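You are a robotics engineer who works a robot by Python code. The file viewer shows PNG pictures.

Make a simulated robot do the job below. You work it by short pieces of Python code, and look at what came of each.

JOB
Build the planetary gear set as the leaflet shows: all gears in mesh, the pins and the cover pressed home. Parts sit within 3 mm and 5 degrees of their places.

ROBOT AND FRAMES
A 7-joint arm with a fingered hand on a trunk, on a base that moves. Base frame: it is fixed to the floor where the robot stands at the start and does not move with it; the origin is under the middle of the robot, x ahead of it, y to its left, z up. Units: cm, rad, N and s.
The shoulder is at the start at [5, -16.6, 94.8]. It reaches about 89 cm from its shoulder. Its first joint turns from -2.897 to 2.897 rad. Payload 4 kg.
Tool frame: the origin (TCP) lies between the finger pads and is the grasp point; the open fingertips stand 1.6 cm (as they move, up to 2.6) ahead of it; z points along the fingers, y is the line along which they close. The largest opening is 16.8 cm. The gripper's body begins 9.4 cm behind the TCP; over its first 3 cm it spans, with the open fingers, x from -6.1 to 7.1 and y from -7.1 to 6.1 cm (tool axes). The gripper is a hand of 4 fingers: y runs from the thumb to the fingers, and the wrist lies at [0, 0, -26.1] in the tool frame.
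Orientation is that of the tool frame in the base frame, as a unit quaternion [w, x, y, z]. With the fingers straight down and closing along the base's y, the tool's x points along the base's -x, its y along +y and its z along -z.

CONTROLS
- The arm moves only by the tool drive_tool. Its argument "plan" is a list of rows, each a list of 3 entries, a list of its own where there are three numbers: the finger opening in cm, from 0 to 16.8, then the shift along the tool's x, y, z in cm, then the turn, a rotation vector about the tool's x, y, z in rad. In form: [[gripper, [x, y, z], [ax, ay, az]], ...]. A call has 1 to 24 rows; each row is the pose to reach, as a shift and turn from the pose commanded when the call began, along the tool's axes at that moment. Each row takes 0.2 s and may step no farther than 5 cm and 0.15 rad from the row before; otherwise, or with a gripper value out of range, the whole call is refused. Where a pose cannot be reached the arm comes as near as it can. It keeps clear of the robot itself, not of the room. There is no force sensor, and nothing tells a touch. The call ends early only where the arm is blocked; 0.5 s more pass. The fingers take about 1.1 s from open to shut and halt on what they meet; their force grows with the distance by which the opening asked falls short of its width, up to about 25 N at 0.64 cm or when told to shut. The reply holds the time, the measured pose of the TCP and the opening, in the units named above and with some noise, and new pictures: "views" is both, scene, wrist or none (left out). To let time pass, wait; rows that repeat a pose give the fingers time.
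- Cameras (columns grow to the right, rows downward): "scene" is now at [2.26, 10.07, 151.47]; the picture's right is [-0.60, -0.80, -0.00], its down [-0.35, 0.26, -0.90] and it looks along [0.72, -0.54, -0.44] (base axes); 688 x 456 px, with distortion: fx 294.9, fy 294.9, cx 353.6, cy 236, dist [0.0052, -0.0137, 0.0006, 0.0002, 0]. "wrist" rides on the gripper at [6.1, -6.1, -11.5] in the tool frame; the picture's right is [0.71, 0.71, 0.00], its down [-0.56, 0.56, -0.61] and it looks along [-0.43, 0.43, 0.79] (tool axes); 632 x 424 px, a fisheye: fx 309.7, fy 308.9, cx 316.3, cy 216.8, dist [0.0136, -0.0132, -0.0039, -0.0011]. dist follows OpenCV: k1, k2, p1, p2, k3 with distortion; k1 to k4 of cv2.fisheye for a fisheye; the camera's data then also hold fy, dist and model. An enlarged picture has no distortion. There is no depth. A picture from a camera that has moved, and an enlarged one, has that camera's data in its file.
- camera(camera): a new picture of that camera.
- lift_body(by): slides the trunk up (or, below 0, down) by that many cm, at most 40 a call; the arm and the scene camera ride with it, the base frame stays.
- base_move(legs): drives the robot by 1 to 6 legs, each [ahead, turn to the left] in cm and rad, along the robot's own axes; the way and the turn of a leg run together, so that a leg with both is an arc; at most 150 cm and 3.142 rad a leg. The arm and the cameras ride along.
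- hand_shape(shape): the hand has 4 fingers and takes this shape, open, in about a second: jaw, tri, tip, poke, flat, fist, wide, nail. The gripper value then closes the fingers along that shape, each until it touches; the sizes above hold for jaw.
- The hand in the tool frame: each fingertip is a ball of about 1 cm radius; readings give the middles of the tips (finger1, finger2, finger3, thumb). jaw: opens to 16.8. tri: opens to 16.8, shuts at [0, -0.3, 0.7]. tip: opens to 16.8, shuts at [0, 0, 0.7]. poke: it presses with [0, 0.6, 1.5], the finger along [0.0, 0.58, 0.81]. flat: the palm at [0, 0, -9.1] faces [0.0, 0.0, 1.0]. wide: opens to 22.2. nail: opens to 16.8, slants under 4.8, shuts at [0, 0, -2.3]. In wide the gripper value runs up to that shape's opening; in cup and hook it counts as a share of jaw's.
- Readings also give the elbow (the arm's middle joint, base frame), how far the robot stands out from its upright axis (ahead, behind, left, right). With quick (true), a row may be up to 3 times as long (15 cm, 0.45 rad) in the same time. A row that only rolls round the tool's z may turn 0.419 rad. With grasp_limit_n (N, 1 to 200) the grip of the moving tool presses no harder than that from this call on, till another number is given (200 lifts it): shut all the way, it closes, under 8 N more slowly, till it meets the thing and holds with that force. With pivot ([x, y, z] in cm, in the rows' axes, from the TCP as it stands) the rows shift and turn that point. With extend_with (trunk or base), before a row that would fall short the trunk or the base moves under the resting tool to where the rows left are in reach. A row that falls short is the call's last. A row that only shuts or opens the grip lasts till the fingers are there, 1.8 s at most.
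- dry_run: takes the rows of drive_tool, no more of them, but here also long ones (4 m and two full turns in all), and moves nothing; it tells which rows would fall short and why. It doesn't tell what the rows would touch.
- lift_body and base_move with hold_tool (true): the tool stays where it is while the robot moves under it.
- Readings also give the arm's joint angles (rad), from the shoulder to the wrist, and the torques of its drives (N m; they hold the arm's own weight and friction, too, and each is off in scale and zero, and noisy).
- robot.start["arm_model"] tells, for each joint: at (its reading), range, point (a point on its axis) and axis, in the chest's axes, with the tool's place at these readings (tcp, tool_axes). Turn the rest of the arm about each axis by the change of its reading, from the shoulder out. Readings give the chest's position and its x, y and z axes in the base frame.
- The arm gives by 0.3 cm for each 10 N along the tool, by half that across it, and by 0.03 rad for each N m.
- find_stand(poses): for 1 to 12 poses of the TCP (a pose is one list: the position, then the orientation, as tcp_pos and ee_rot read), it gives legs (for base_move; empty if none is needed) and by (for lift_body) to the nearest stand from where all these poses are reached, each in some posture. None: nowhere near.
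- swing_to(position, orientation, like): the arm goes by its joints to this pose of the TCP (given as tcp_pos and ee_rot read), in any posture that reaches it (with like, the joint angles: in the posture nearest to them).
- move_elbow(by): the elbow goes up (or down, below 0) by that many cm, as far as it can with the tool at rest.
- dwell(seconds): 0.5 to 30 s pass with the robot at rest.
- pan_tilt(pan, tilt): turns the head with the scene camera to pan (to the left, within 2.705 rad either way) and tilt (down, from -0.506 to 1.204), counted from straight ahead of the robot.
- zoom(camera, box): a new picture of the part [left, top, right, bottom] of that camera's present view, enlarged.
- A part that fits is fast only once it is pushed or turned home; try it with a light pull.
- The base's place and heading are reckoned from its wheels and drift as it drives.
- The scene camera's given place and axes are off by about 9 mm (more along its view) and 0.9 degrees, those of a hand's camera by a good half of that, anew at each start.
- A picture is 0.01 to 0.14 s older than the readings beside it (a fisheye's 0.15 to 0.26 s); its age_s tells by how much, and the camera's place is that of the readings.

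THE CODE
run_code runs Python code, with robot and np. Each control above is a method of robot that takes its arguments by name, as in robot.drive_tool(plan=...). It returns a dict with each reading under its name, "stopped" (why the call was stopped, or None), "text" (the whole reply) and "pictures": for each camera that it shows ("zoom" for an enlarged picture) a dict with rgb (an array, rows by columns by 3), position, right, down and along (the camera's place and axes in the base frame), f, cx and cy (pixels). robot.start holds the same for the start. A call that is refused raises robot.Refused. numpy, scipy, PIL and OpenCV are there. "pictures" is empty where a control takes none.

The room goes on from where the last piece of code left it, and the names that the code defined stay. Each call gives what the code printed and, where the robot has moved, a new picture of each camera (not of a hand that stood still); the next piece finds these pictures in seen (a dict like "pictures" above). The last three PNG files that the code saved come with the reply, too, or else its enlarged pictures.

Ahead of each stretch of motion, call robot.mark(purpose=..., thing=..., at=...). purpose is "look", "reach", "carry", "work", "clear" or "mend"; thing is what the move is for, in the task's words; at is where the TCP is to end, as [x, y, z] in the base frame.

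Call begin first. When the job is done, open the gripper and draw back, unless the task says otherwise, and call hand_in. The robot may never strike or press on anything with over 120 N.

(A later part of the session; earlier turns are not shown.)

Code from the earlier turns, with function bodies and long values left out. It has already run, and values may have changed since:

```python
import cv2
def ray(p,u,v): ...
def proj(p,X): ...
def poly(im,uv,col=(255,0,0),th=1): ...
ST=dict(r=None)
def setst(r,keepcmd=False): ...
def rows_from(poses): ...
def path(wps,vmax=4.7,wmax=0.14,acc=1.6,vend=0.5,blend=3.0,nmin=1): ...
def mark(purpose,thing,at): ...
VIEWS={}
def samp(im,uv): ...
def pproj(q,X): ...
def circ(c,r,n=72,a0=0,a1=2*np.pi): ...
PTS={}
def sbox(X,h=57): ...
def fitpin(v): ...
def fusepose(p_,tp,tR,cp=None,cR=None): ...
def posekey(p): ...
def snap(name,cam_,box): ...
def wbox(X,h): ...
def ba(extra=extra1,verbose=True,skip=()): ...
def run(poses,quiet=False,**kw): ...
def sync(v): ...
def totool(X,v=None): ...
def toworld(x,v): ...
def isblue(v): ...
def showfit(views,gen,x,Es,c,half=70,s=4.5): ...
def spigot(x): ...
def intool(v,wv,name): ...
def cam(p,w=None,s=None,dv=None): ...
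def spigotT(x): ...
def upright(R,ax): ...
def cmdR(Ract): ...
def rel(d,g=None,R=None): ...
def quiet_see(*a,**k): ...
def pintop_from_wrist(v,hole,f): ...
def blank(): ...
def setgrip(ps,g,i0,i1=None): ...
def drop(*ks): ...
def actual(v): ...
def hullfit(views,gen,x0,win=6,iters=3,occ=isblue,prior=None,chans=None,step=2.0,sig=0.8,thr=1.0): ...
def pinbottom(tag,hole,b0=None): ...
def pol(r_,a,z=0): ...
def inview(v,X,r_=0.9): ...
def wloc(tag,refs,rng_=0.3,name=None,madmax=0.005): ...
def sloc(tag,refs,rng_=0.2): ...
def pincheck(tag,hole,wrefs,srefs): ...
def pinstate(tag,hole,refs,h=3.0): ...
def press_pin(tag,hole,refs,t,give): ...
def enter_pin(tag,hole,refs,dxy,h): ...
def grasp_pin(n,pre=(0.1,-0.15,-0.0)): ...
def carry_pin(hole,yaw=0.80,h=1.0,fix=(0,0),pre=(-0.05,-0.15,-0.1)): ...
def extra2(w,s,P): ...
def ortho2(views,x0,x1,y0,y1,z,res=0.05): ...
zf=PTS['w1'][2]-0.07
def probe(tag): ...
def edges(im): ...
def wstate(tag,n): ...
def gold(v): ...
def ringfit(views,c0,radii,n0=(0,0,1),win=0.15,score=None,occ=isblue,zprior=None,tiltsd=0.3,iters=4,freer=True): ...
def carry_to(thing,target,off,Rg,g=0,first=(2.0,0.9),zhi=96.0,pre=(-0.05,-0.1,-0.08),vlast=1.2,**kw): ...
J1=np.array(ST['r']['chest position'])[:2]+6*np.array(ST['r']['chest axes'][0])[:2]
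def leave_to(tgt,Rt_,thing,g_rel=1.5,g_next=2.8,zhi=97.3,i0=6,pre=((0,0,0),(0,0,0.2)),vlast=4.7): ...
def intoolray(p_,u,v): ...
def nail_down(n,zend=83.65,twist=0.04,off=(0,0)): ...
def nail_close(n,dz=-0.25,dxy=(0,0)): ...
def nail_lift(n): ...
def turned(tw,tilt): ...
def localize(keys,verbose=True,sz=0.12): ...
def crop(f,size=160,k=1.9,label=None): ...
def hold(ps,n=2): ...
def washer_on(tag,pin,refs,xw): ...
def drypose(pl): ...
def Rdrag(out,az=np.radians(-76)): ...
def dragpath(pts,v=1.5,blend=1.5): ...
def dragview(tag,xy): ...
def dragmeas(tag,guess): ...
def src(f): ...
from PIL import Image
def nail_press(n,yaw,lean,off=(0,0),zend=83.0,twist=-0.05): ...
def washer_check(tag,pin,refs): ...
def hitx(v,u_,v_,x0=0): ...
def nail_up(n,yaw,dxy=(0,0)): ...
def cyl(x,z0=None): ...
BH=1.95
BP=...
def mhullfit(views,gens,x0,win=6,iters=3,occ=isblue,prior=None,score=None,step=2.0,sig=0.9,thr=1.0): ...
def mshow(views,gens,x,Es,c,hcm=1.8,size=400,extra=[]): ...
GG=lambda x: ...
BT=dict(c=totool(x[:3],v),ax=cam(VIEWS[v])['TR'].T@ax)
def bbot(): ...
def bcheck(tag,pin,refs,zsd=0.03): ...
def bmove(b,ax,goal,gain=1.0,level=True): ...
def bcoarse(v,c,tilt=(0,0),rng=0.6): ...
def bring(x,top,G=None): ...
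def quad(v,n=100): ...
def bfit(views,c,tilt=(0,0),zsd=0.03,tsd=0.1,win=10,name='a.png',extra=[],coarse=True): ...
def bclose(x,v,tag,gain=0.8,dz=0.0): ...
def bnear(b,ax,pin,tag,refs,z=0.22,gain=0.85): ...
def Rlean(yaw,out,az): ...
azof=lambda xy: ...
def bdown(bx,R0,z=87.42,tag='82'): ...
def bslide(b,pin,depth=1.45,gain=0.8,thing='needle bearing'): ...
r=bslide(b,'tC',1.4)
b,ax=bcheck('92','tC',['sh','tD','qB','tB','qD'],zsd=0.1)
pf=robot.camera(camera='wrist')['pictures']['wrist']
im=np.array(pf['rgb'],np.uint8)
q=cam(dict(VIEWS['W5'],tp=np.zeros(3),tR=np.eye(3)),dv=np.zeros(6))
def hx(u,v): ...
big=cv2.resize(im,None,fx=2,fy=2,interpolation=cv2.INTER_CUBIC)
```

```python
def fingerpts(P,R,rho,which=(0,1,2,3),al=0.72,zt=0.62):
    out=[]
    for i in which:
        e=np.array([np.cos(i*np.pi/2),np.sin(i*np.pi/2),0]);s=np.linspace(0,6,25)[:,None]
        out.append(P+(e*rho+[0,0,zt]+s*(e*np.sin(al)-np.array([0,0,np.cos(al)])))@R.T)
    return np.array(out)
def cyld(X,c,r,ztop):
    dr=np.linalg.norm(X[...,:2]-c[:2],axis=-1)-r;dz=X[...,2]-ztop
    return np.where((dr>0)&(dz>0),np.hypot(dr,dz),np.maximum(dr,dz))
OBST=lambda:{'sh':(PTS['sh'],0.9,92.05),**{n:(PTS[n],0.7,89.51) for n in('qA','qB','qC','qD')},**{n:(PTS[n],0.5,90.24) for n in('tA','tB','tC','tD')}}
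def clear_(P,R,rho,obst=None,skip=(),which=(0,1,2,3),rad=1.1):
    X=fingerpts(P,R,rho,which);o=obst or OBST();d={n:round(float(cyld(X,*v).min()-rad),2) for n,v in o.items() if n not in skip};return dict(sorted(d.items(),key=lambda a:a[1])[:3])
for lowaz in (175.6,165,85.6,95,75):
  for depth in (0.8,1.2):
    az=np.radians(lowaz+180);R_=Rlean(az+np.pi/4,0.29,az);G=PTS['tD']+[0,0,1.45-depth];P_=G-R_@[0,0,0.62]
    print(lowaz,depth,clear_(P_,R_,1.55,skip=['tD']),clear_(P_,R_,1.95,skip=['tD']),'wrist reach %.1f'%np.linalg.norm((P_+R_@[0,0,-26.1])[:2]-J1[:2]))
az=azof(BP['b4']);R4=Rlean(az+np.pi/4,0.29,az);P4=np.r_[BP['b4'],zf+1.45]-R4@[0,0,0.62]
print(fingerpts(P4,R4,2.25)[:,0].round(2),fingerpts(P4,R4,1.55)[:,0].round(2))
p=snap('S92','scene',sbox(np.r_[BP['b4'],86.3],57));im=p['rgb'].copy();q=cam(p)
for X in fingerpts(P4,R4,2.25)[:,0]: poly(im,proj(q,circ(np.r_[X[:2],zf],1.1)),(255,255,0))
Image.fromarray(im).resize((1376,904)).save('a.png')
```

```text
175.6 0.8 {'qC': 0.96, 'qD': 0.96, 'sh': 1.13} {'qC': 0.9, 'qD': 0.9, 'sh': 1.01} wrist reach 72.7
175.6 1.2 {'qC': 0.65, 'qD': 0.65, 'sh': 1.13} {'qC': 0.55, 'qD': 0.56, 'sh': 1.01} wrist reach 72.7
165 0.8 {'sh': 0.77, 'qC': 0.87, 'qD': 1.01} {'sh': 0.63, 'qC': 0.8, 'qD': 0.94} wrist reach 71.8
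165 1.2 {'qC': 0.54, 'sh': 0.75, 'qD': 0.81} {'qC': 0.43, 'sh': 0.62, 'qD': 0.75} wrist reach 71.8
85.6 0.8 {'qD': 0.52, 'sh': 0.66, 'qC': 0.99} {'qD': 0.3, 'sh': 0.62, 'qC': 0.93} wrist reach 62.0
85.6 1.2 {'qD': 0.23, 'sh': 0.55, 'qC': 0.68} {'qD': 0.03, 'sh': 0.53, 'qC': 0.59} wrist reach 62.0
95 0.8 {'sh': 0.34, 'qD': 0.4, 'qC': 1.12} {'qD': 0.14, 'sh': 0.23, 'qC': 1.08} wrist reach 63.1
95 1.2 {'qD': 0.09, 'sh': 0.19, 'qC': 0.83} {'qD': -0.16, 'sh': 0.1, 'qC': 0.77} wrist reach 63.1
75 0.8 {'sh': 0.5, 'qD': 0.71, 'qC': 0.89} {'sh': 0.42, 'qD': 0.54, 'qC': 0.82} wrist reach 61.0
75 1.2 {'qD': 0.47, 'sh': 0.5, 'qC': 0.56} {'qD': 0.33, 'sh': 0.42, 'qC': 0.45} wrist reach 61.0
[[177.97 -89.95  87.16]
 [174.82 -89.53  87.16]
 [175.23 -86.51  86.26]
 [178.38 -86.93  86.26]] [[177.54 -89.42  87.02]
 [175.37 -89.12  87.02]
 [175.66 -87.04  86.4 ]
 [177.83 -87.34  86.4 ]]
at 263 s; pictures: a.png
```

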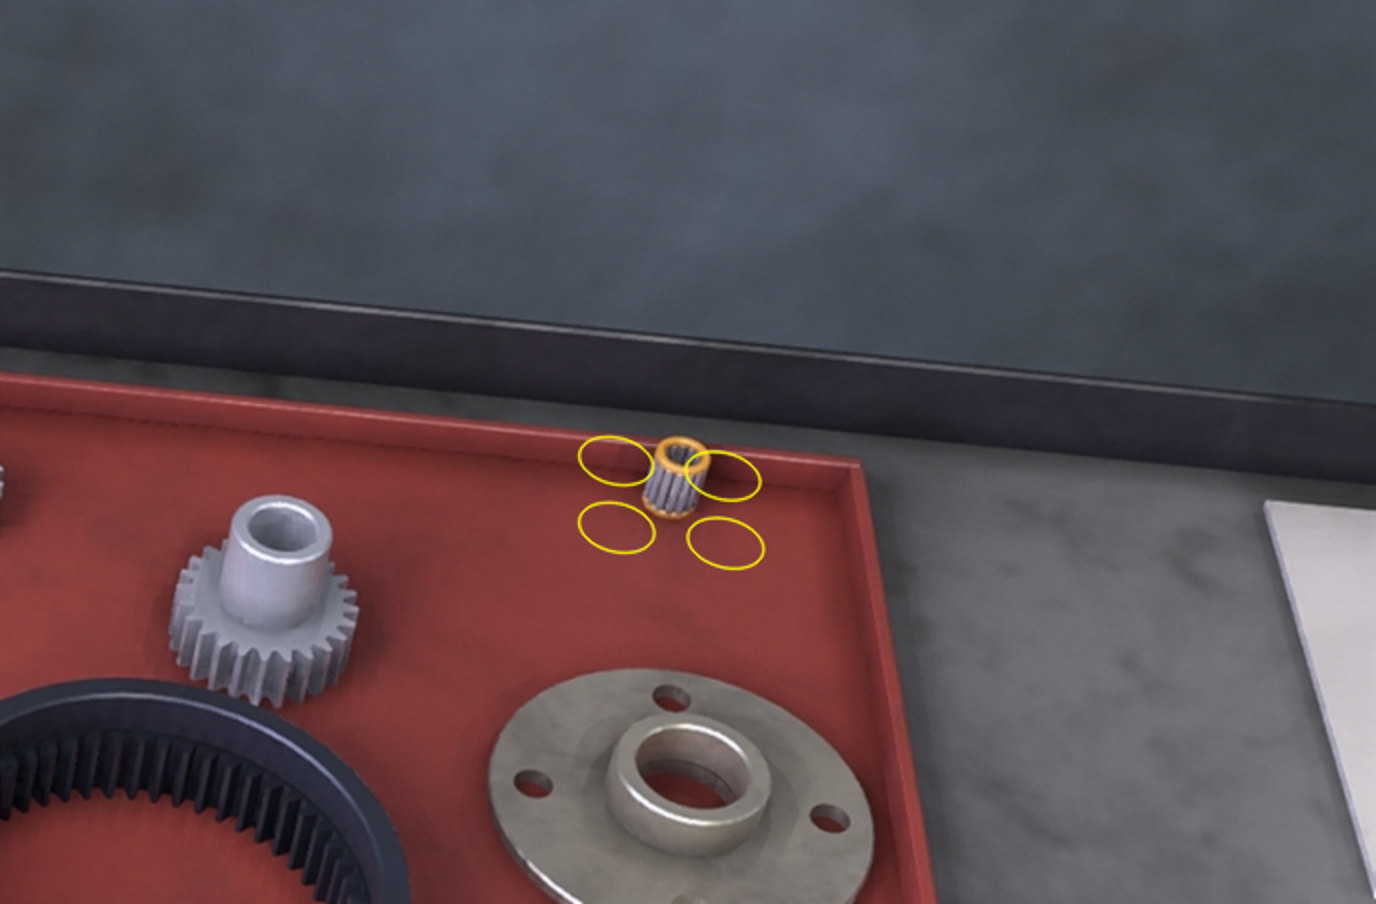

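```python
def leave_shape(shape,thing,nxt,at,g_rel=2.05,pre=((0,0,0),(0,0,0),(0,0,0.3)),top=(3,0,0),z=96.5):
    p0=ST['cp'].copy();tp=np.r_[p0[:2],z]+top;mark('clear',thing,tp)
    run([rel(d_,g_rel) for d_ in pre],quiet=True)
    run(path([(np.r_[p0[:2],z-2.5],None,g_rel),(tp,None,g_rel)],blend=2))
    mark('reach',nxt,at);r=robot.hand_shape(shape=shape);ST['g']=16.8;setst(r,True);print(r['fingertips'],r['grip_width'])
az=azof(BP['b4']);R4=Rlean(az+0.75*np.pi,0.295,az);P4=np.r_[BP['b4'],zf+1.47]-R4@[-0.05,0.1,0.62];H4=P4+[0,0.1,2.6]
leave_shape('jaw','needle bearing','needle bearing',H4)
Rm=Rlean(az+0.75*np.pi+0.1,0.15,az)
ps=path([(np.array([174,-62,96.5]),Rm,16.8),(H4+[0.3,2,4.5],R4,16.8),(H4+[0,0,1.5],R4,16.8),(H4,R4,16.8,2)],blend=8)
ps=hold(setgrip(ps,2.7,1));print(len(ps));d=robot.dry_run(plan=rows_from(ps[:24]))['text'];print(d)
for p_,R_,g_ in ps: print(p_.round(1),end=' ')
```

```text
t 265.9 tcp [140.72 -54.28  95.95] err [ 0.08  0.08 -0.55] rot err [-0.006  0.001 -0.002] tilt [-0.021 -0.029] yaw 1.298 grip 1.88 rows 4 tq [-0.01, 0.0, -10.4, -9.11, -0.08, -0.04, 0.19]
[[9.42, 0.08, 0.63], [0.0, 9.24, 0.7], [-9.47, -0.04, 0.56], [0.02, -9.25, 0.66]] 16.62
18
every row is in reach
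fingertips at the last pose, as now bent (base frame): [[184.0, -82.7, 87.0], [182.2, -95.2, 90.8], [169.2, -93.5, 90.9], [170.9, -81.0, 87.0]]
[142.2 -54.7  96.5] [145.2 -55.4  96.5] [149.5 -56.4  96.5] [154.1 -57.4  96.5] [158.6 -58.5  96.5] [163.1 -59.5  96.5] [167.5 -60.6  96.5] [171.1 -62.4  96.4] [173.6 -65.3  96.2] [174.9 -69.2  95.9] [175.4 -73.8  95.5] [176.  -78.4  95.1] [176.6 -83.   94.6] [176.8 -86.5  93.3] [176.6 -87.8  91.1] [176.6 -87.8  89.9] [176.6 -87.8  89.9] [176.6 -87.8  89.9]
at 267 s; pictures: scene, wrist
```

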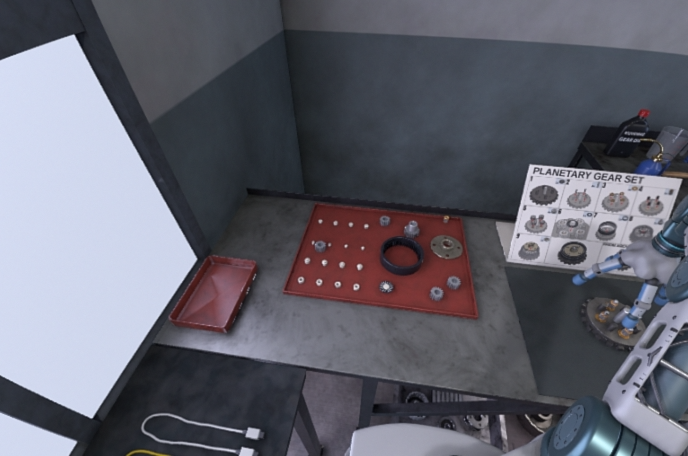

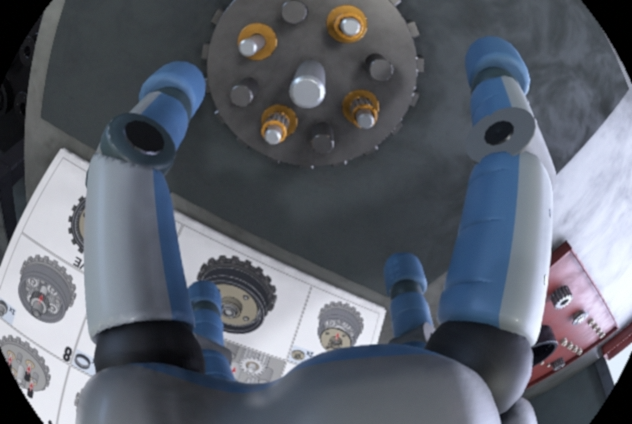

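```python
r=run(ps);print(r['fingertips'])
v='W93';snap(v,'wrist',wbox(np.r_[BP['b4'],86.3],60));x,ax=bfit([v],np.r_[BP['b4'],zf+BH/2],zsd=0.01,tsd=0.005);print('in tool',totool(x[:3],v));actual(v)
p=snap('S93','scene',sbox(np.r_[BP['b4'],87.3],57));Image.fromarray(p['rgb']).save('b.png')
```

```text
t 270.8 tcp [176.43 -87.99  89.42] err [-0.17 -0.14 -0.47] rot err [-0.003  0.005 -0.002] tilt [-0.044 -0.29 ] yaw 0.626 grip 2.71 rows 18 tq [0.17, -0.28, -12.55, -9.53, 0.08, -0.72, 0.14]
[[2.35, 0.01, 0.69], [0.02, 2.34, 0.65], [-2.28, -0.07, 0.6], [-0.02, -2.25, 0.7]]
bfit [176.674 -88.249  86.235] axis [0.001 0.008] dr 0.012 mad 0.17 [168, 97]
in tool [ 0.655 -0.246  3.161]
actual [176.444 -87.896  89.445] tilt [-0.044 -0.29 ] yaw 0.627 diff to cmd [-0.159 -0.049 -0.447]
at 271 s; pictures: scene, wrist, a.png, b.png
```

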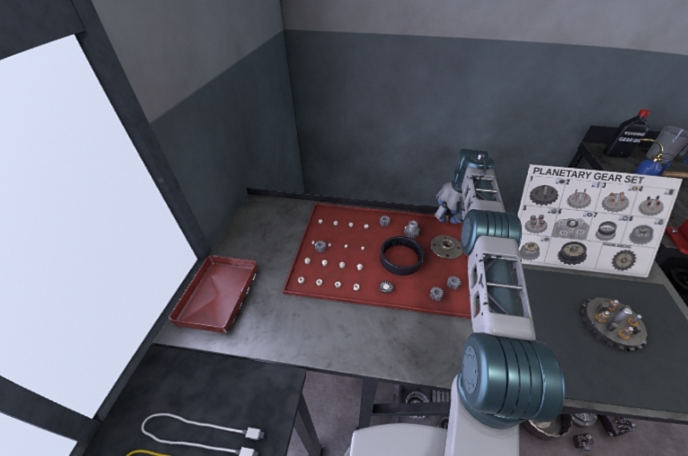

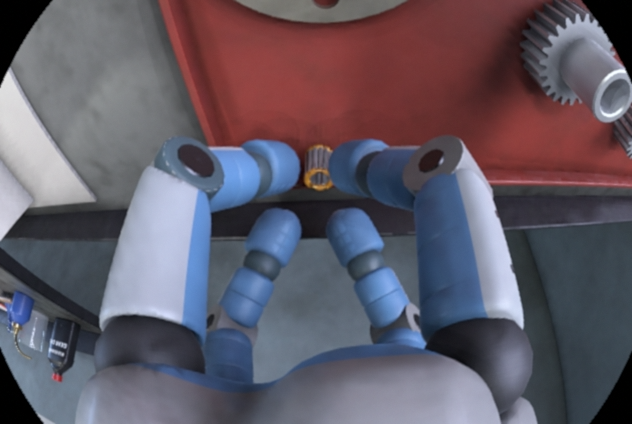

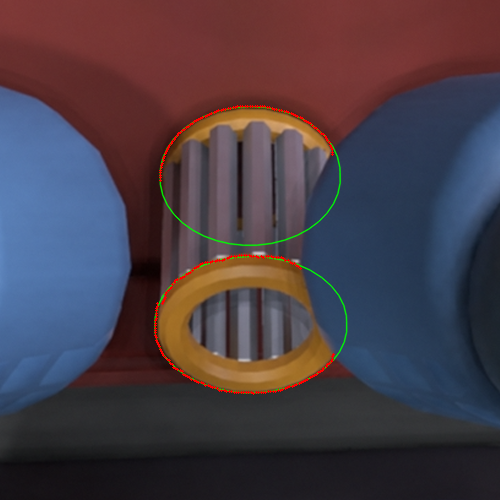

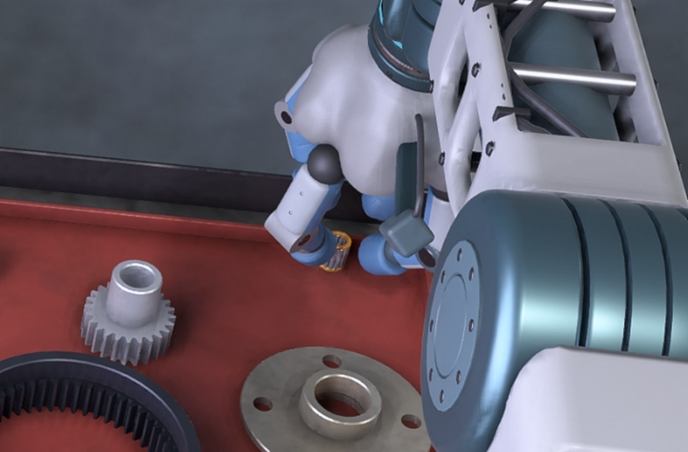

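```python
bx=x[:2].copy();tgt=np.r_[bx,zf+1.5]-R4@[-0.03,0.07,0.62]+[-0.12,0.06,0.05];mark('reach','needle bearing',tgt)
r=run(hold(path([(tgt+[0,0,1.4],None,None,0.7),(tgt,None,None,0.6)],blend=0.3)));print(r['fingertips'])
v='W94';snap(v,'wrist',wbox(np.r_[bx,86.3],60));x,ax=bfit([v],np.r_[bx,zf+BH/2],zsd=0.01,tsd=0.005);q=cam(VIEWS[v])
print('pinch point on the axis, in tool',totool(np.r_[x[:2],(q['TP']+q['TR']@[0,0,0.62])[2]],v),q['TP'],'plane height',(q['TP']+q['TR']@[0,0,0.62])[2]-zf)
p=snap('S94','scene',sbox(np.r_[BP['b4'],87.3],40));Image.fromarray(p['rgb']).save('b.png')
```

```text
t 272.1 tcp [176.67 -88.13  87.92] err [ 0.11 -0.19  0.54] rot err [-0.008  0.007 -0.003] tilt [-0.047 -0.295] yaw 0.625 grip 2.74 rows 6 tq [0.56, -1.3, -10.35, -6.65, 0.03, -0.41, 0.12]
[[2.35, 0.01, 0.69], [0.0, 2.18, 0.59], [-2.34, -0.03, 0.64], [-0.02, -2.25, 0.7]]
bfit [176.687 -88.367  86.243] axis [0.001 0.004] dr 0.027 mad 0.33 [222, 92]
pinch point on the axis, in tool [-0.034  0.118  0.653] [176.672 -88.065  87.933] plane height 2.080940619221309
at 272 s; pictures: scene, wrist, a.png, b.png
```

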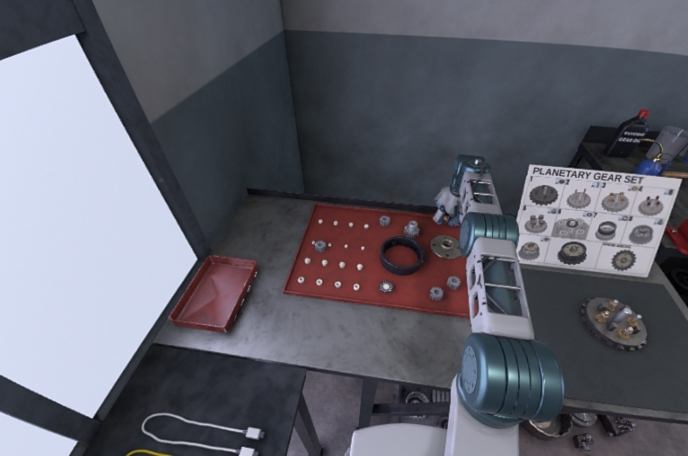

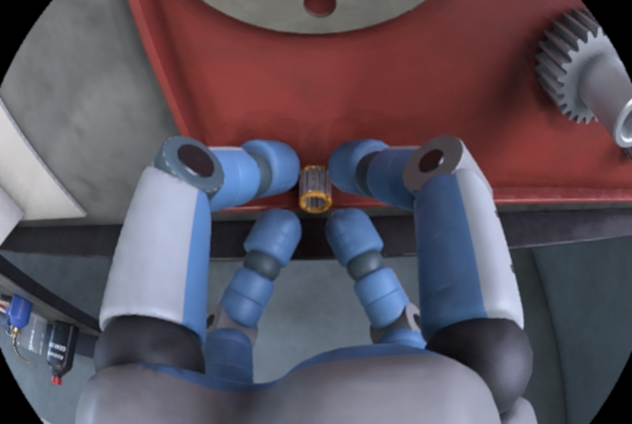

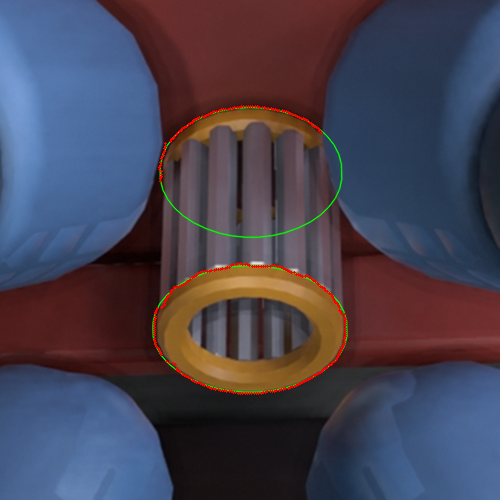

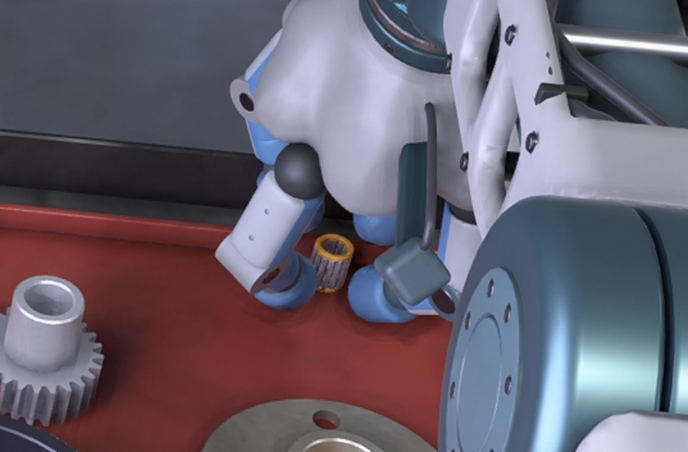

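```python
p=VIEWS['S92'];q=cam(p)
def column(p,x,ys,z): 
    return samp(p['rgb'].astype(np.float32),pproj(cam(p),np.c_[np.full(len(ys),x),ys,np.full(len(ys),z)][None]))[0]
ys=np.arange(-88.5,-93.01,-0.15)
for x_ in (173.8,180.0):
    print(x_,[(round(y,2),int(c[0]),int(c[1])) for y,c in zip(ys,column(p,x_,ys,zf))])
print(q['position'])
pw=snap('W94rim','wrist',[330,150,470,290]);
im=pw['rgb'].copy()
for y,z,col in ((-90.0,zf,(255,255,0)),(-90,zf+1.2,(0,255,0))):
    poly(im,proj(cam(pw),np.array([[179,y-0.18,z],[190,y-1.0,z]])),col)
Image.fromarray(im).save('a.png');Image.fromarray(cv2.resize(p['rgb'][170:300,250:460],None,fx=6,fy=6,interpolation=cv2.INTER_CUBIC)).save('b.png')
```

```text
173.8 [(np.float64(-88.5), 116, 48), (np.float64(-88.65), 109, 44), (np.float64(-88.8), 105, 42), (np.float64(-88.95), 98, 40), (np.float64(-89.1), 95, 38), (np.float64(-89.25), 90, 34), (np.float64(-89.4), 98, 38), (np.float64(-89.55), 101, 40), (np.float64(-89.7), 105, 42), (np.float64(-89.85), 107, 42), (np.float64(-90.0), 111, 44), (np.float64(-90.15), 114, 46), (np.float64(-90.3), 115, 47), (np.float64(-90.45), 136, 71), (np.float64(-90.6), 170, 104), (np.float64(-90.75), 122, 58), (np.float64(-90.9), 96, 60), (np.float64(-91.05), 71, 62), (np.float64(-91.2), 66, 66), (np.float64(-91.35), 65, 65), (np.float64(-91.5), 61, 62), (np.float64(-91.65), 59, 60), (np.float64(-91.8), 57, 57), (np.float64(-91.95), 55, 55), (np.float64(-92.1), 40, 40), (np.float64(-92.25), 25, 23), (np.float64(-92.4), 27, 26), (np.float64(-92.55), 31, 29), (np.float64(-92.7), 36, 33), (np.float64(-92.85), 35, 32), (np.float64(-93.0), 36, 34)]
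180.0 [(np.float64(-88.5), 123, 55), (np.float64(-88.65), 118, 52), (np.float64(-88.8), 113, 49), (np.float64(-88.95), 109, 46), (np.float64(-89.1), 108, 46), (np.float64(-89.25), 106, 45), (np.float64(-89.4), 103, 43), (np.float64(-89.55), 98, 39), (np.float64(-89.7), 89, 33), (np.float64(-89.85), 101, 42), (np.float64(-90.0), 106, 44), (np.float64(-90.15), 109, 44), (np.float64(-90.3), 112, 46), (np.float64(-90.45), 115, 47), (np.float64(-90.6), 120, 49), (np.float64(-90.75), 122, 49), (np.float64(-90.9), 133, 63), (np.float64(-91.05), 160, 92), (np.float64(-91.2), 130, 64), (np.float64(-91.35), 102, 61), (np.float64(-91.5), 75, 64), (np.float64(-91.65), 67, 66), (np.float64(-91.8), 66, 65), (np.float64(-91.95), 63, 63), (np.float64(-92.1), 62, 62), (np.float64(-92.25), 60, 60), (np.float64(-92.4), 59, 59), (np.float64(-92.55), 47, 46), (np.float64(-92.7), 27, 25), (np.float64(-92.85), 30, 27), (np.float64(-93.0), 33, 30)]
[205.609  -7.44  156.88 ]
at 272 s; pictures: a.png, b.png
```

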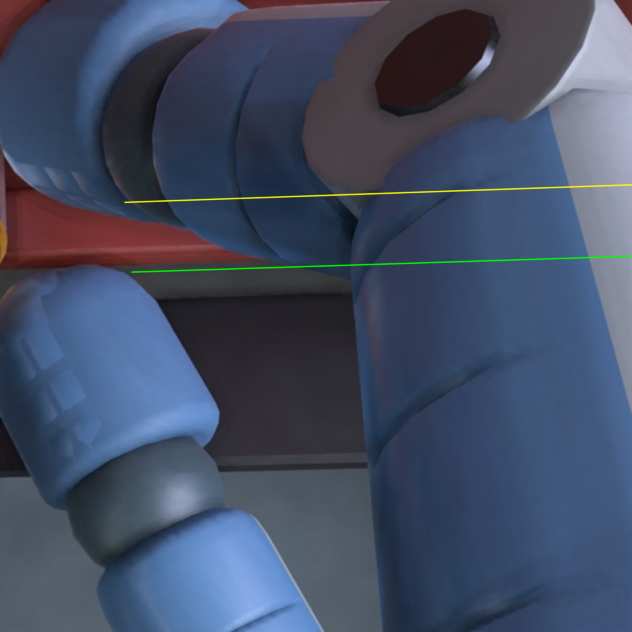

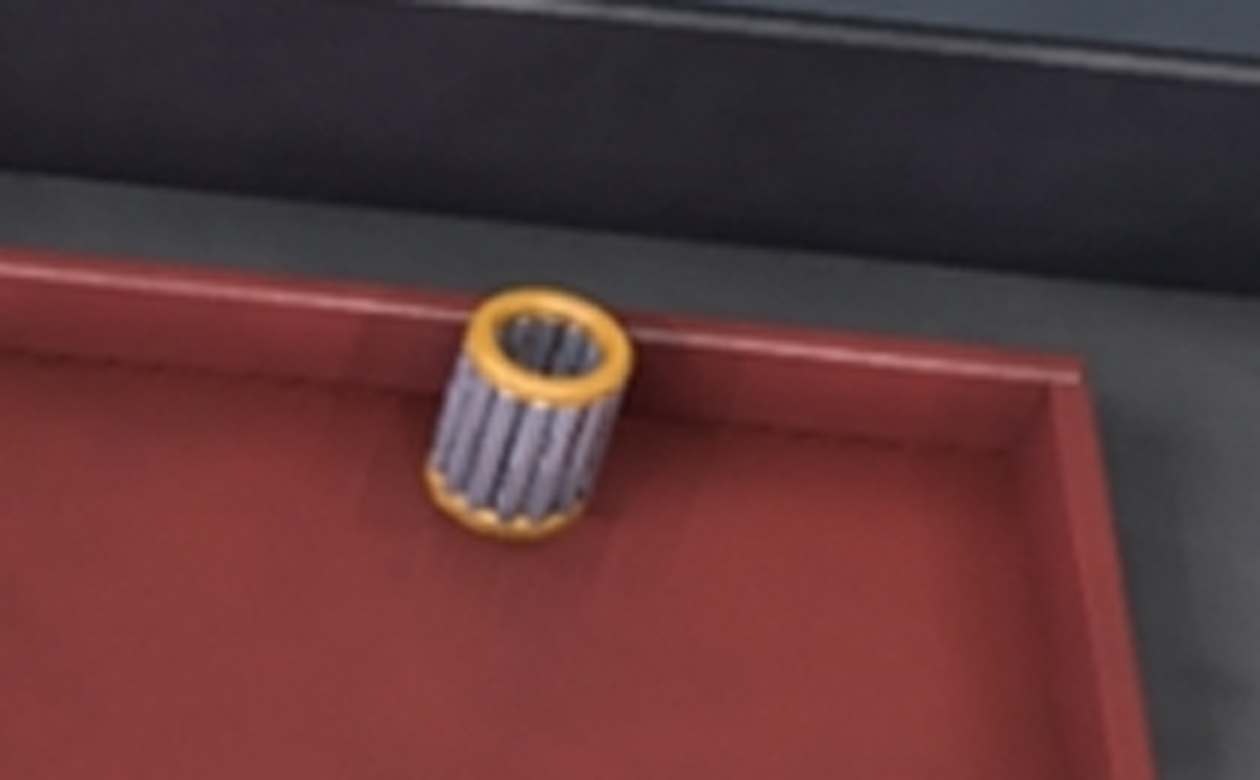

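```python
d=np.array([0.05,-0.08,0.72]);mark('reach','needle bearing',ST['cp']+d)
r=run(hold([rel(d*0.6),rel(d)]));print(r['fingertips'])
v='W95';snap(v,'wrist',wbox(np.r_[bx,86.3],60));x,ax=bfit([v],np.r_[bx,zf+BH/2],zsd=0.01,tsd=0.005);q=cam(VIEWS[v])
print('pinch point on the axis, in tool',totool(np.r_[x[:2],(q['TP']+q['TR']@[0,0,0.62])[2]],v),q['TP'],'plane height',(q['TP']+q['TR']@[0,0,0.62])[2]-zf)
p=snap('S95','scene',sbox(np.r_[BP['b4'],87.3],30));Image.fromarray(p['rgb']).save('b.png')
```

```text
t 273.0 tcp [176.78 -88.11  88.21] err [ 0.17 -0.09  0.11] rot err [-0.002  0.003 -0.   ] tilt [-0.042 -0.29 ] yaw 0.628 grip 2.7 rows 4 tq [0.25, -0.39, -12.68, -9.58, -0.08, -0.6, 0.16]
[[2.35, 0.01, 0.69], [0.01, 2.3, 0.7], [-2.28, 0.06, 0.66], [-0.02, -2.25, 0.7]]
bfit [176.594 -88.152  86.237] axis [0.001 0.01 ] dr 0.009 mad 0.20 [223, 83]
pinch point on the axis, in tool [-0.027 -0.137  0.597] [176.724 -88.069  88.111] plane height 2.257867498116042
at 273 s; pictures: scene, wrist, a.png, b.png
```

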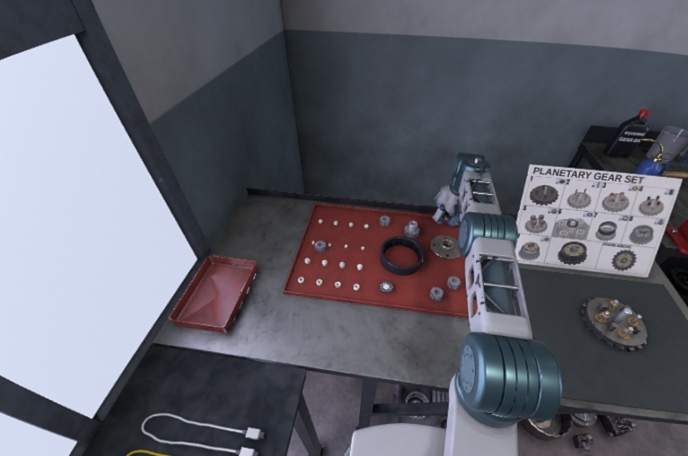

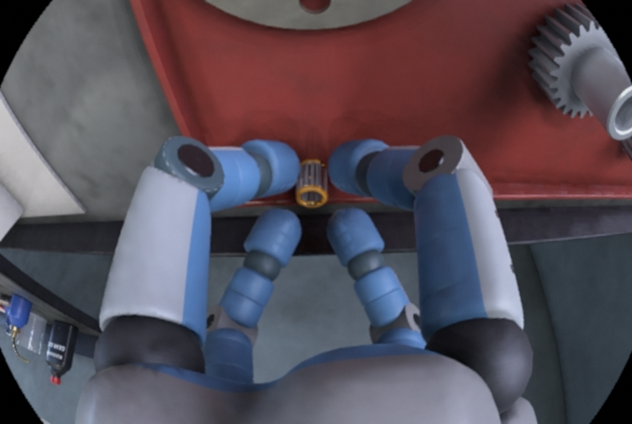

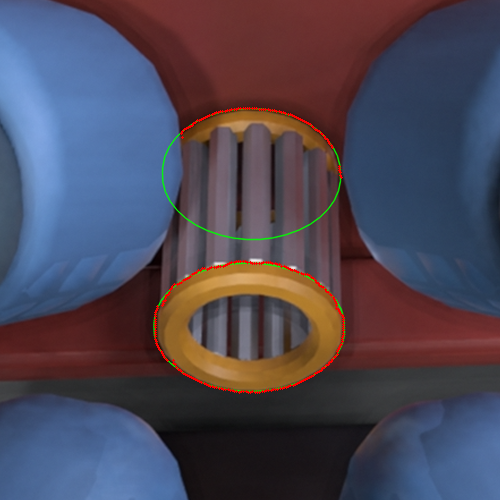

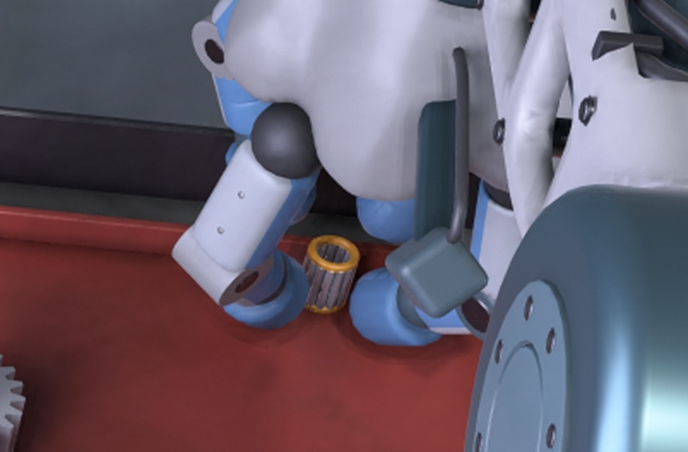

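```python
d=np.array([-0.11,0.19,-0.14]);mark('reach','needle bearing',ST['cp']+d)
r=run([rel(d),rel(d),rel(d,0),rel(d,0)],grasp_limit_n=6);print(r['fingertips'])
v='W96';snap(v,'wrist',wbox(np.r_[bx,86.3],45));Image.fromarray(VIEWS[v]['rgb']).save('c.png')
p=snap('S96','scene',sbox(np.r_[BP['b4'],87.3],30));Image.fromarray(p['rgb']).save('b.png')
x,ax=bfit([v],np.r_[bx,zf+BH/2],zsd=0.03,tsd=0.15);q=cam(VIEWS[v]);print(totool(x[:3],v),q['TR'].T@ax,q['TP'])
```

```text
t 274.9 tcp [176.57 -87.99  88.12] err [ 0.07 -0.16  0.16] rot err [-0.002  0.003 -0.   ] tilt [-0.042 -0.29 ] yaw 0.628 grip 1.11 rows 4 tq [0.48, -0.69, -12.48, -8.73, 0.16, -0.42, 0.14]
[[1.5, -0.02, 0.63], [0.06, 1.49, 0.71], [-1.52, 0.12, 0.62], [-0.02, -1.53, 0.72]]
bfit [176.56  -87.928  86.235] axis [-0.031  0.022] dr 0.002 mad 0.52 [35]
[ 0.323 -0.408  1.788] [-0.221  0.169 -0.96 ] [176.63  -87.907  88.097]
at 275 s; pictures: scene, wrist, c.png, b.png, a.png
```

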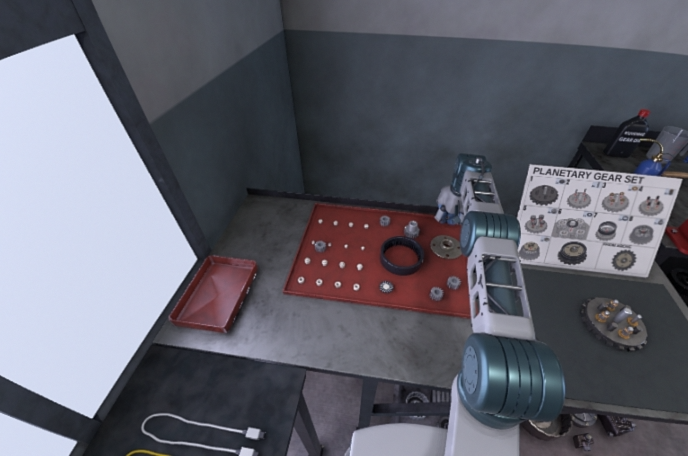

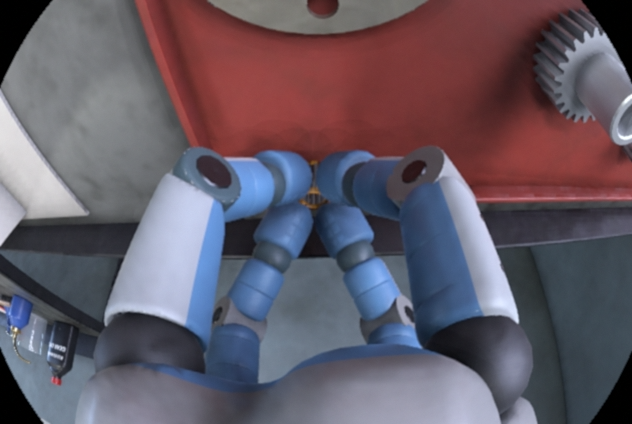

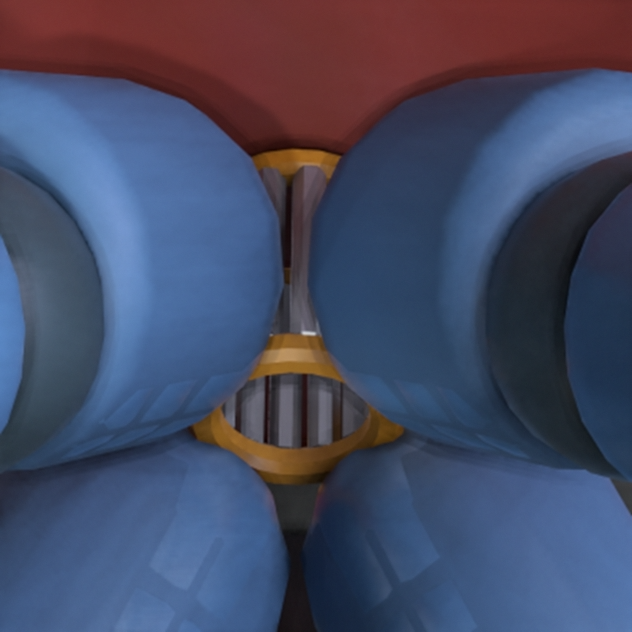

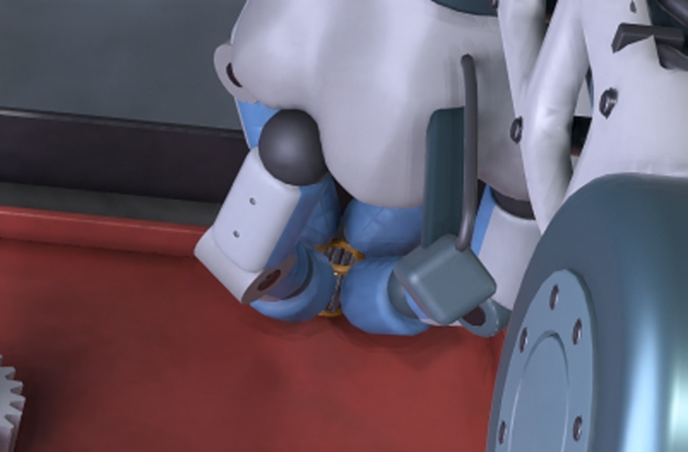

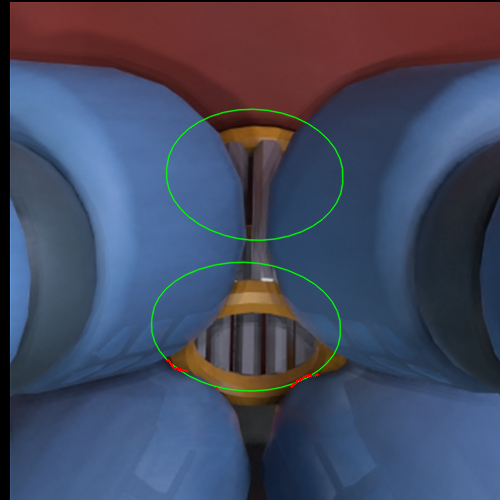

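```python
x,ax=bfit([v],[176.63,-88.2,zf+BH/2],zsd=0.03,tsd=0.1,coarse=False,name=None);BT['c']=totool(x[:3],v);BT['ax']=q['TR'].T@ax;print(BT)
mark('carry','needle bearing',ST['cp']+[0,0.3,2.4])
r=run(hold([rel([0,0.05*i,0.6*i]) for i in (1,2,3,4)]));print(r['fingertips'])
v='W97';snap(v,'wrist',[270,140,360,230]);a0_=cam(VIEWS[v])['TR']@BT['ax']
x,ax=bfit([v],toworld(BT['c'],v),(-a0_[1],a0_[0]),zsd=0.03,tsd=0.1,coarse=False);q=cam(VIEWS[v]);print(totool(x[:3],v),q['TR'].T@ax,q['TP'])
p=snap('S97','scene',sbox(np.r_[BP['b4'],88.3],30));Image.fromarray(p['rgb']).save('b.png')
```

```text
bfit [176.583 -88.123  86.242] axis [-0.026 -0.003] dr 0.013 mad 0.19 [69, 46]
{'c': array([ 0.228, -0.243,  1.837]), 'ax': array([-0.232,  0.192, -0.954])}
t 276.6 tcp [176.59 -87.58  90.49] err [0.09 0.05 0.13] rot err [-0.002  0.003 -0.   ] tilt [-0.042 -0.29 ] yaw 0.628 grip 0.0 rows 6 tq [0.42, -0.56, -12.67, -9.42, -0.01, -0.61, 0.13]
[[1.12, 0.02, 0.81], [-0.03, 1.03, 0.85], [-1.11, -0.06, 0.81], [0.07, -1.0, 0.76]]
numpy/_core/fromnumeric.py:3860: RuntimeWarning: Mean of empty slice.
  return _methods._mean(a, axis=axis, dtype=dtype,
numpy/_core/_methods.py:144: RuntimeWarning: invalid value encountered in scalar divide
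  ret = ret.dtype.type(ret / rcount)
bfit [176.514 -87.8    88.606] axis [-0.025 -0.004] dr 0.000 mad nan []
[ 0.183 -0.242  1.847] [-0.232  0.192 -0.954] [176.597 -87.556  90.46 ]
at 277 s; pictures: scene, wrist, a.png, b.png
```

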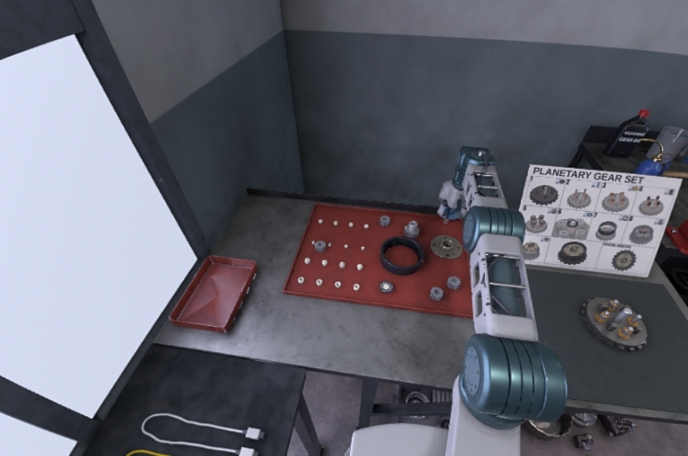

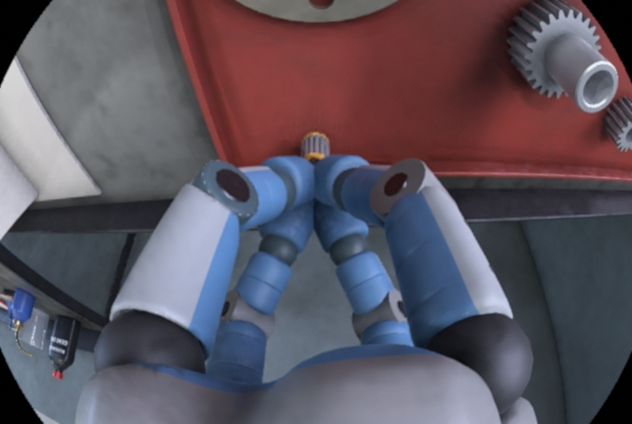

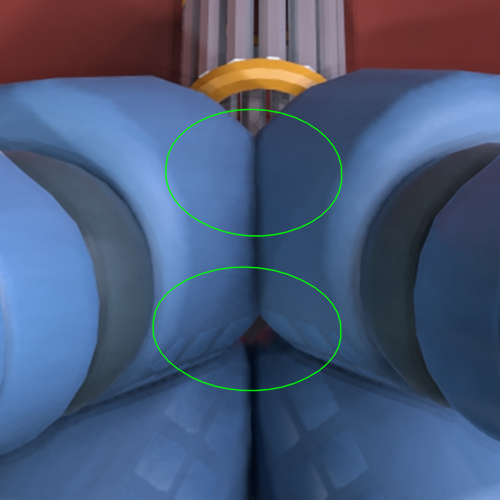

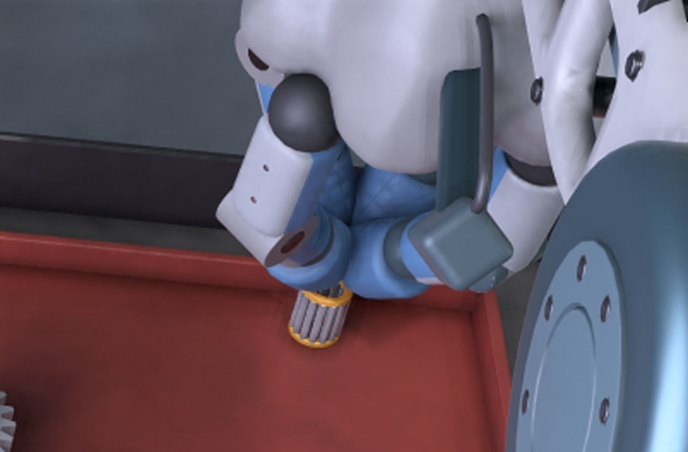

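```python
xs,Es,so=hullfit(['S97'],cyl,[176.8,-86.8,1.95,0.79],win=12,chans=[(-0.5,1,0)],step=1.5,thr=0.5,prior=lambda x:quad([(x[2]-1.95)/0.005,(x[3]-0.79)/0.01]),iters=4);print(xs)
Image.fromarray(showfit(['S97'],cyl,xs,Es,np.r_[xs[:2],86.3],70,3.8)).save('b.png')
snap('W97','wrist',[270,100,360,190])
x,ax=bfit(['W97','S97'],np.r_[xs[:2],zf+BH/2],zsd=0.01,tsd=0.01,coarse=False,win=[14,4])
```

```text
[177.099 -86.479   1.95    0.777]
bfit [176.938 -86.461  86.237] axis [-0.01  -0.004] dr 0.081 mad 0.87 [102, 20, 13, 9]
at 277 s; pictures: b.png, a.png
```

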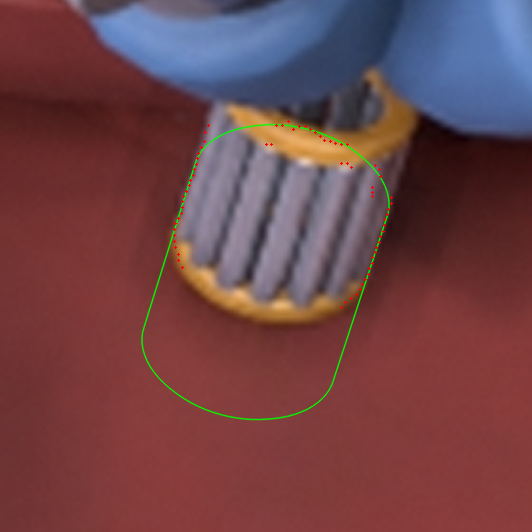

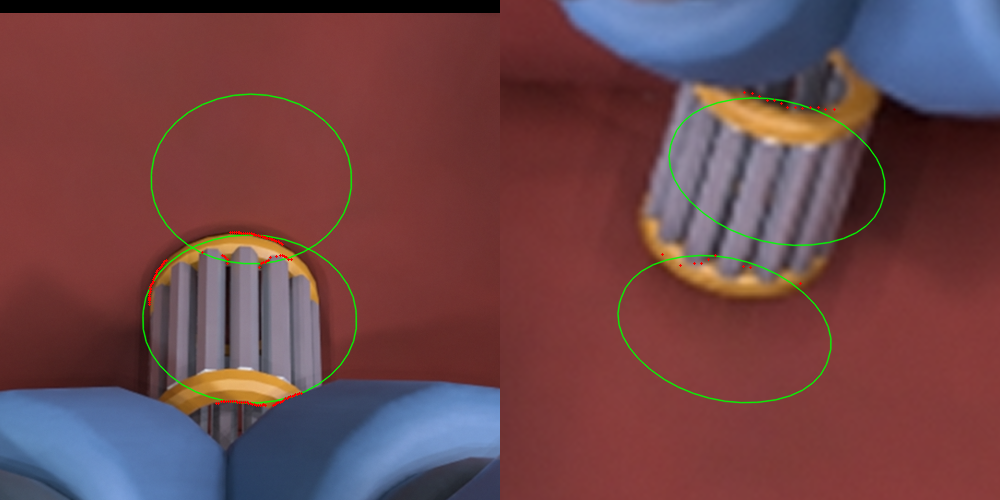

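```python
x,ax=bfit(['W97','S97'],np.r_[176.6,-88.05,zf+BH/2],zsd=0.01,tsd=0.01,coarse=False,win=[12,6])
x,ax=bfit(['S97'],x[:3],zsd=0.01,tsd=0.005,coarse=False,win=4,name=None)
x,ax=bfit(['W97'],x[:3],zsd=0.01,tsd=0.005,coarse=False,win=8,name=None)
print(robot.start['text'][:3000] if 'text' in robot.start else robot.start.keys())
```

```text
bfit [176.594 -87.977  86.236] axis [-0.005 -0.037] dr 0.023 mad 0.35 [52, 54, 12]
bfit [176.675 -87.666  86.236] axis [-0.    -0.001] dr 0.008 mad 0.19 [32, 31]
bfit [176.618 -87.79   86.235] axis [0.003 0.006] dr 0.003 mad 0.16 [84, 139]
clock: 0.0
tcp_pos: [29.34, -34.99, 106.5]
ee_rot: [0.0, 0.0, 1.0, 0.001]
grip_width: 16.8
shape: jaw
fingertips: [[9.3, 0.0, 0.68], [0.0, 9.33, 0.69], [-9.23, 0.0, 0.6], [-0.01, -9.25, 0.74]]
joint angles: [1.628, -0.86, -0.038, 1.613, -0.504, 1.569, -1.836]
joint torques: [0.53, -0.67, -4.7, -8.69, 0.02, -0.05, 0.15]
elbow: [7.12, -18.43, 128.96]
trunk travel left (down, up): [-51.1, 7.9]
robot x, y, heading: [-0.0, -0.09, -0.002]
stands out: [39.8, 26.2, 26.7, 45.5]
chest position: [0.02, 0.04, 102.78]
chest axes: [[1.0, 0.0, 0.0], [0.0, 1.0, 0.0001], [0.0, -0.0001, 1.0]]
head pan, tilt: [-0.646, 0.452]
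at 277 s; pictures: a.png
```

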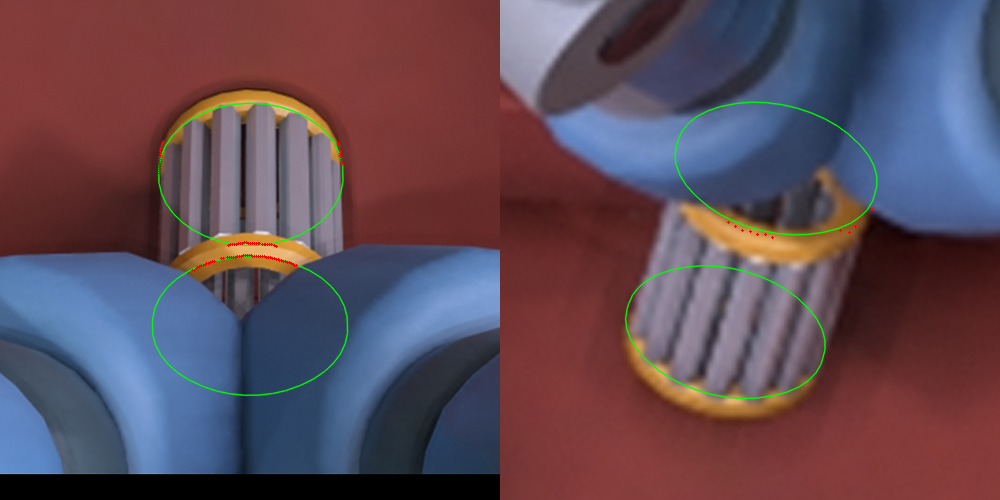

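```python
actual('W97');bx=np.array([176.63,-87.74])
tgt=np.r_[bx,zf+2.02]-ST['aR']@[-0.03,0.07,0.62];mark('mend','needle bearing',tgt)
ps=[rel([0,0,0],2.4)]+path([(tgt+[0,0,1.2],None,2.4,0.7),(tgt,None,2.4,0.6)],blend=0.3)
r=run(hold(setgrip(ps,2.4,0)));print(r['fingertips'])
v='W98';snap(v,'wrist',wbox(np.r_[bx,86.3],45));x,ax=bfit([v],np.r_[bx,zf+BH/2],zsd=0.01,tsd=0.005,coarse=False,win=16);q=cam(VIEWS[v])
print('pinch point on the axis, in tool',totool(np.r_[x[:2],(q['TP']+q['TR']@[0,0,0.62])[2]],v),q['TP'],'plane height',(q['TP']+q['TR']@[0,0,0.62])[2]-zf)
```

```text
actual [176.597 -87.556  90.46 ] tilt [-0.043 -0.289] yaw 0.627 diff to cmd [0.098 0.073 0.098]
t 279.0 tcp [176.67 -87.57  87.92] err [ 0.03 -0.08  0.07] rot err [-0.002  0.003 -0.   ] tilt [-0.042 -0.29 ] yaw 0.628 grip 2.4 rows 8 tq [0.94, -0.87, -12.7, -8.75, -0.06, -0.69, 0.17]
[[2.14, 0.05, 0.55], [-0.03, 2.15, 0.6], [-2.11, -0.05, 0.78], [0.03, -2.1, 0.71]]
bfit [176.693 -87.76   86.245] axis [0.001 0.011] dr 0.019 mad 0.40 [290, 86]
pinch point on the axis, in tool [-0.061  0.004  0.634] [176.765 -87.539  87.891] plane height 2.038497084654651
at 279 s; pictures: scene, wrist, a.png
```

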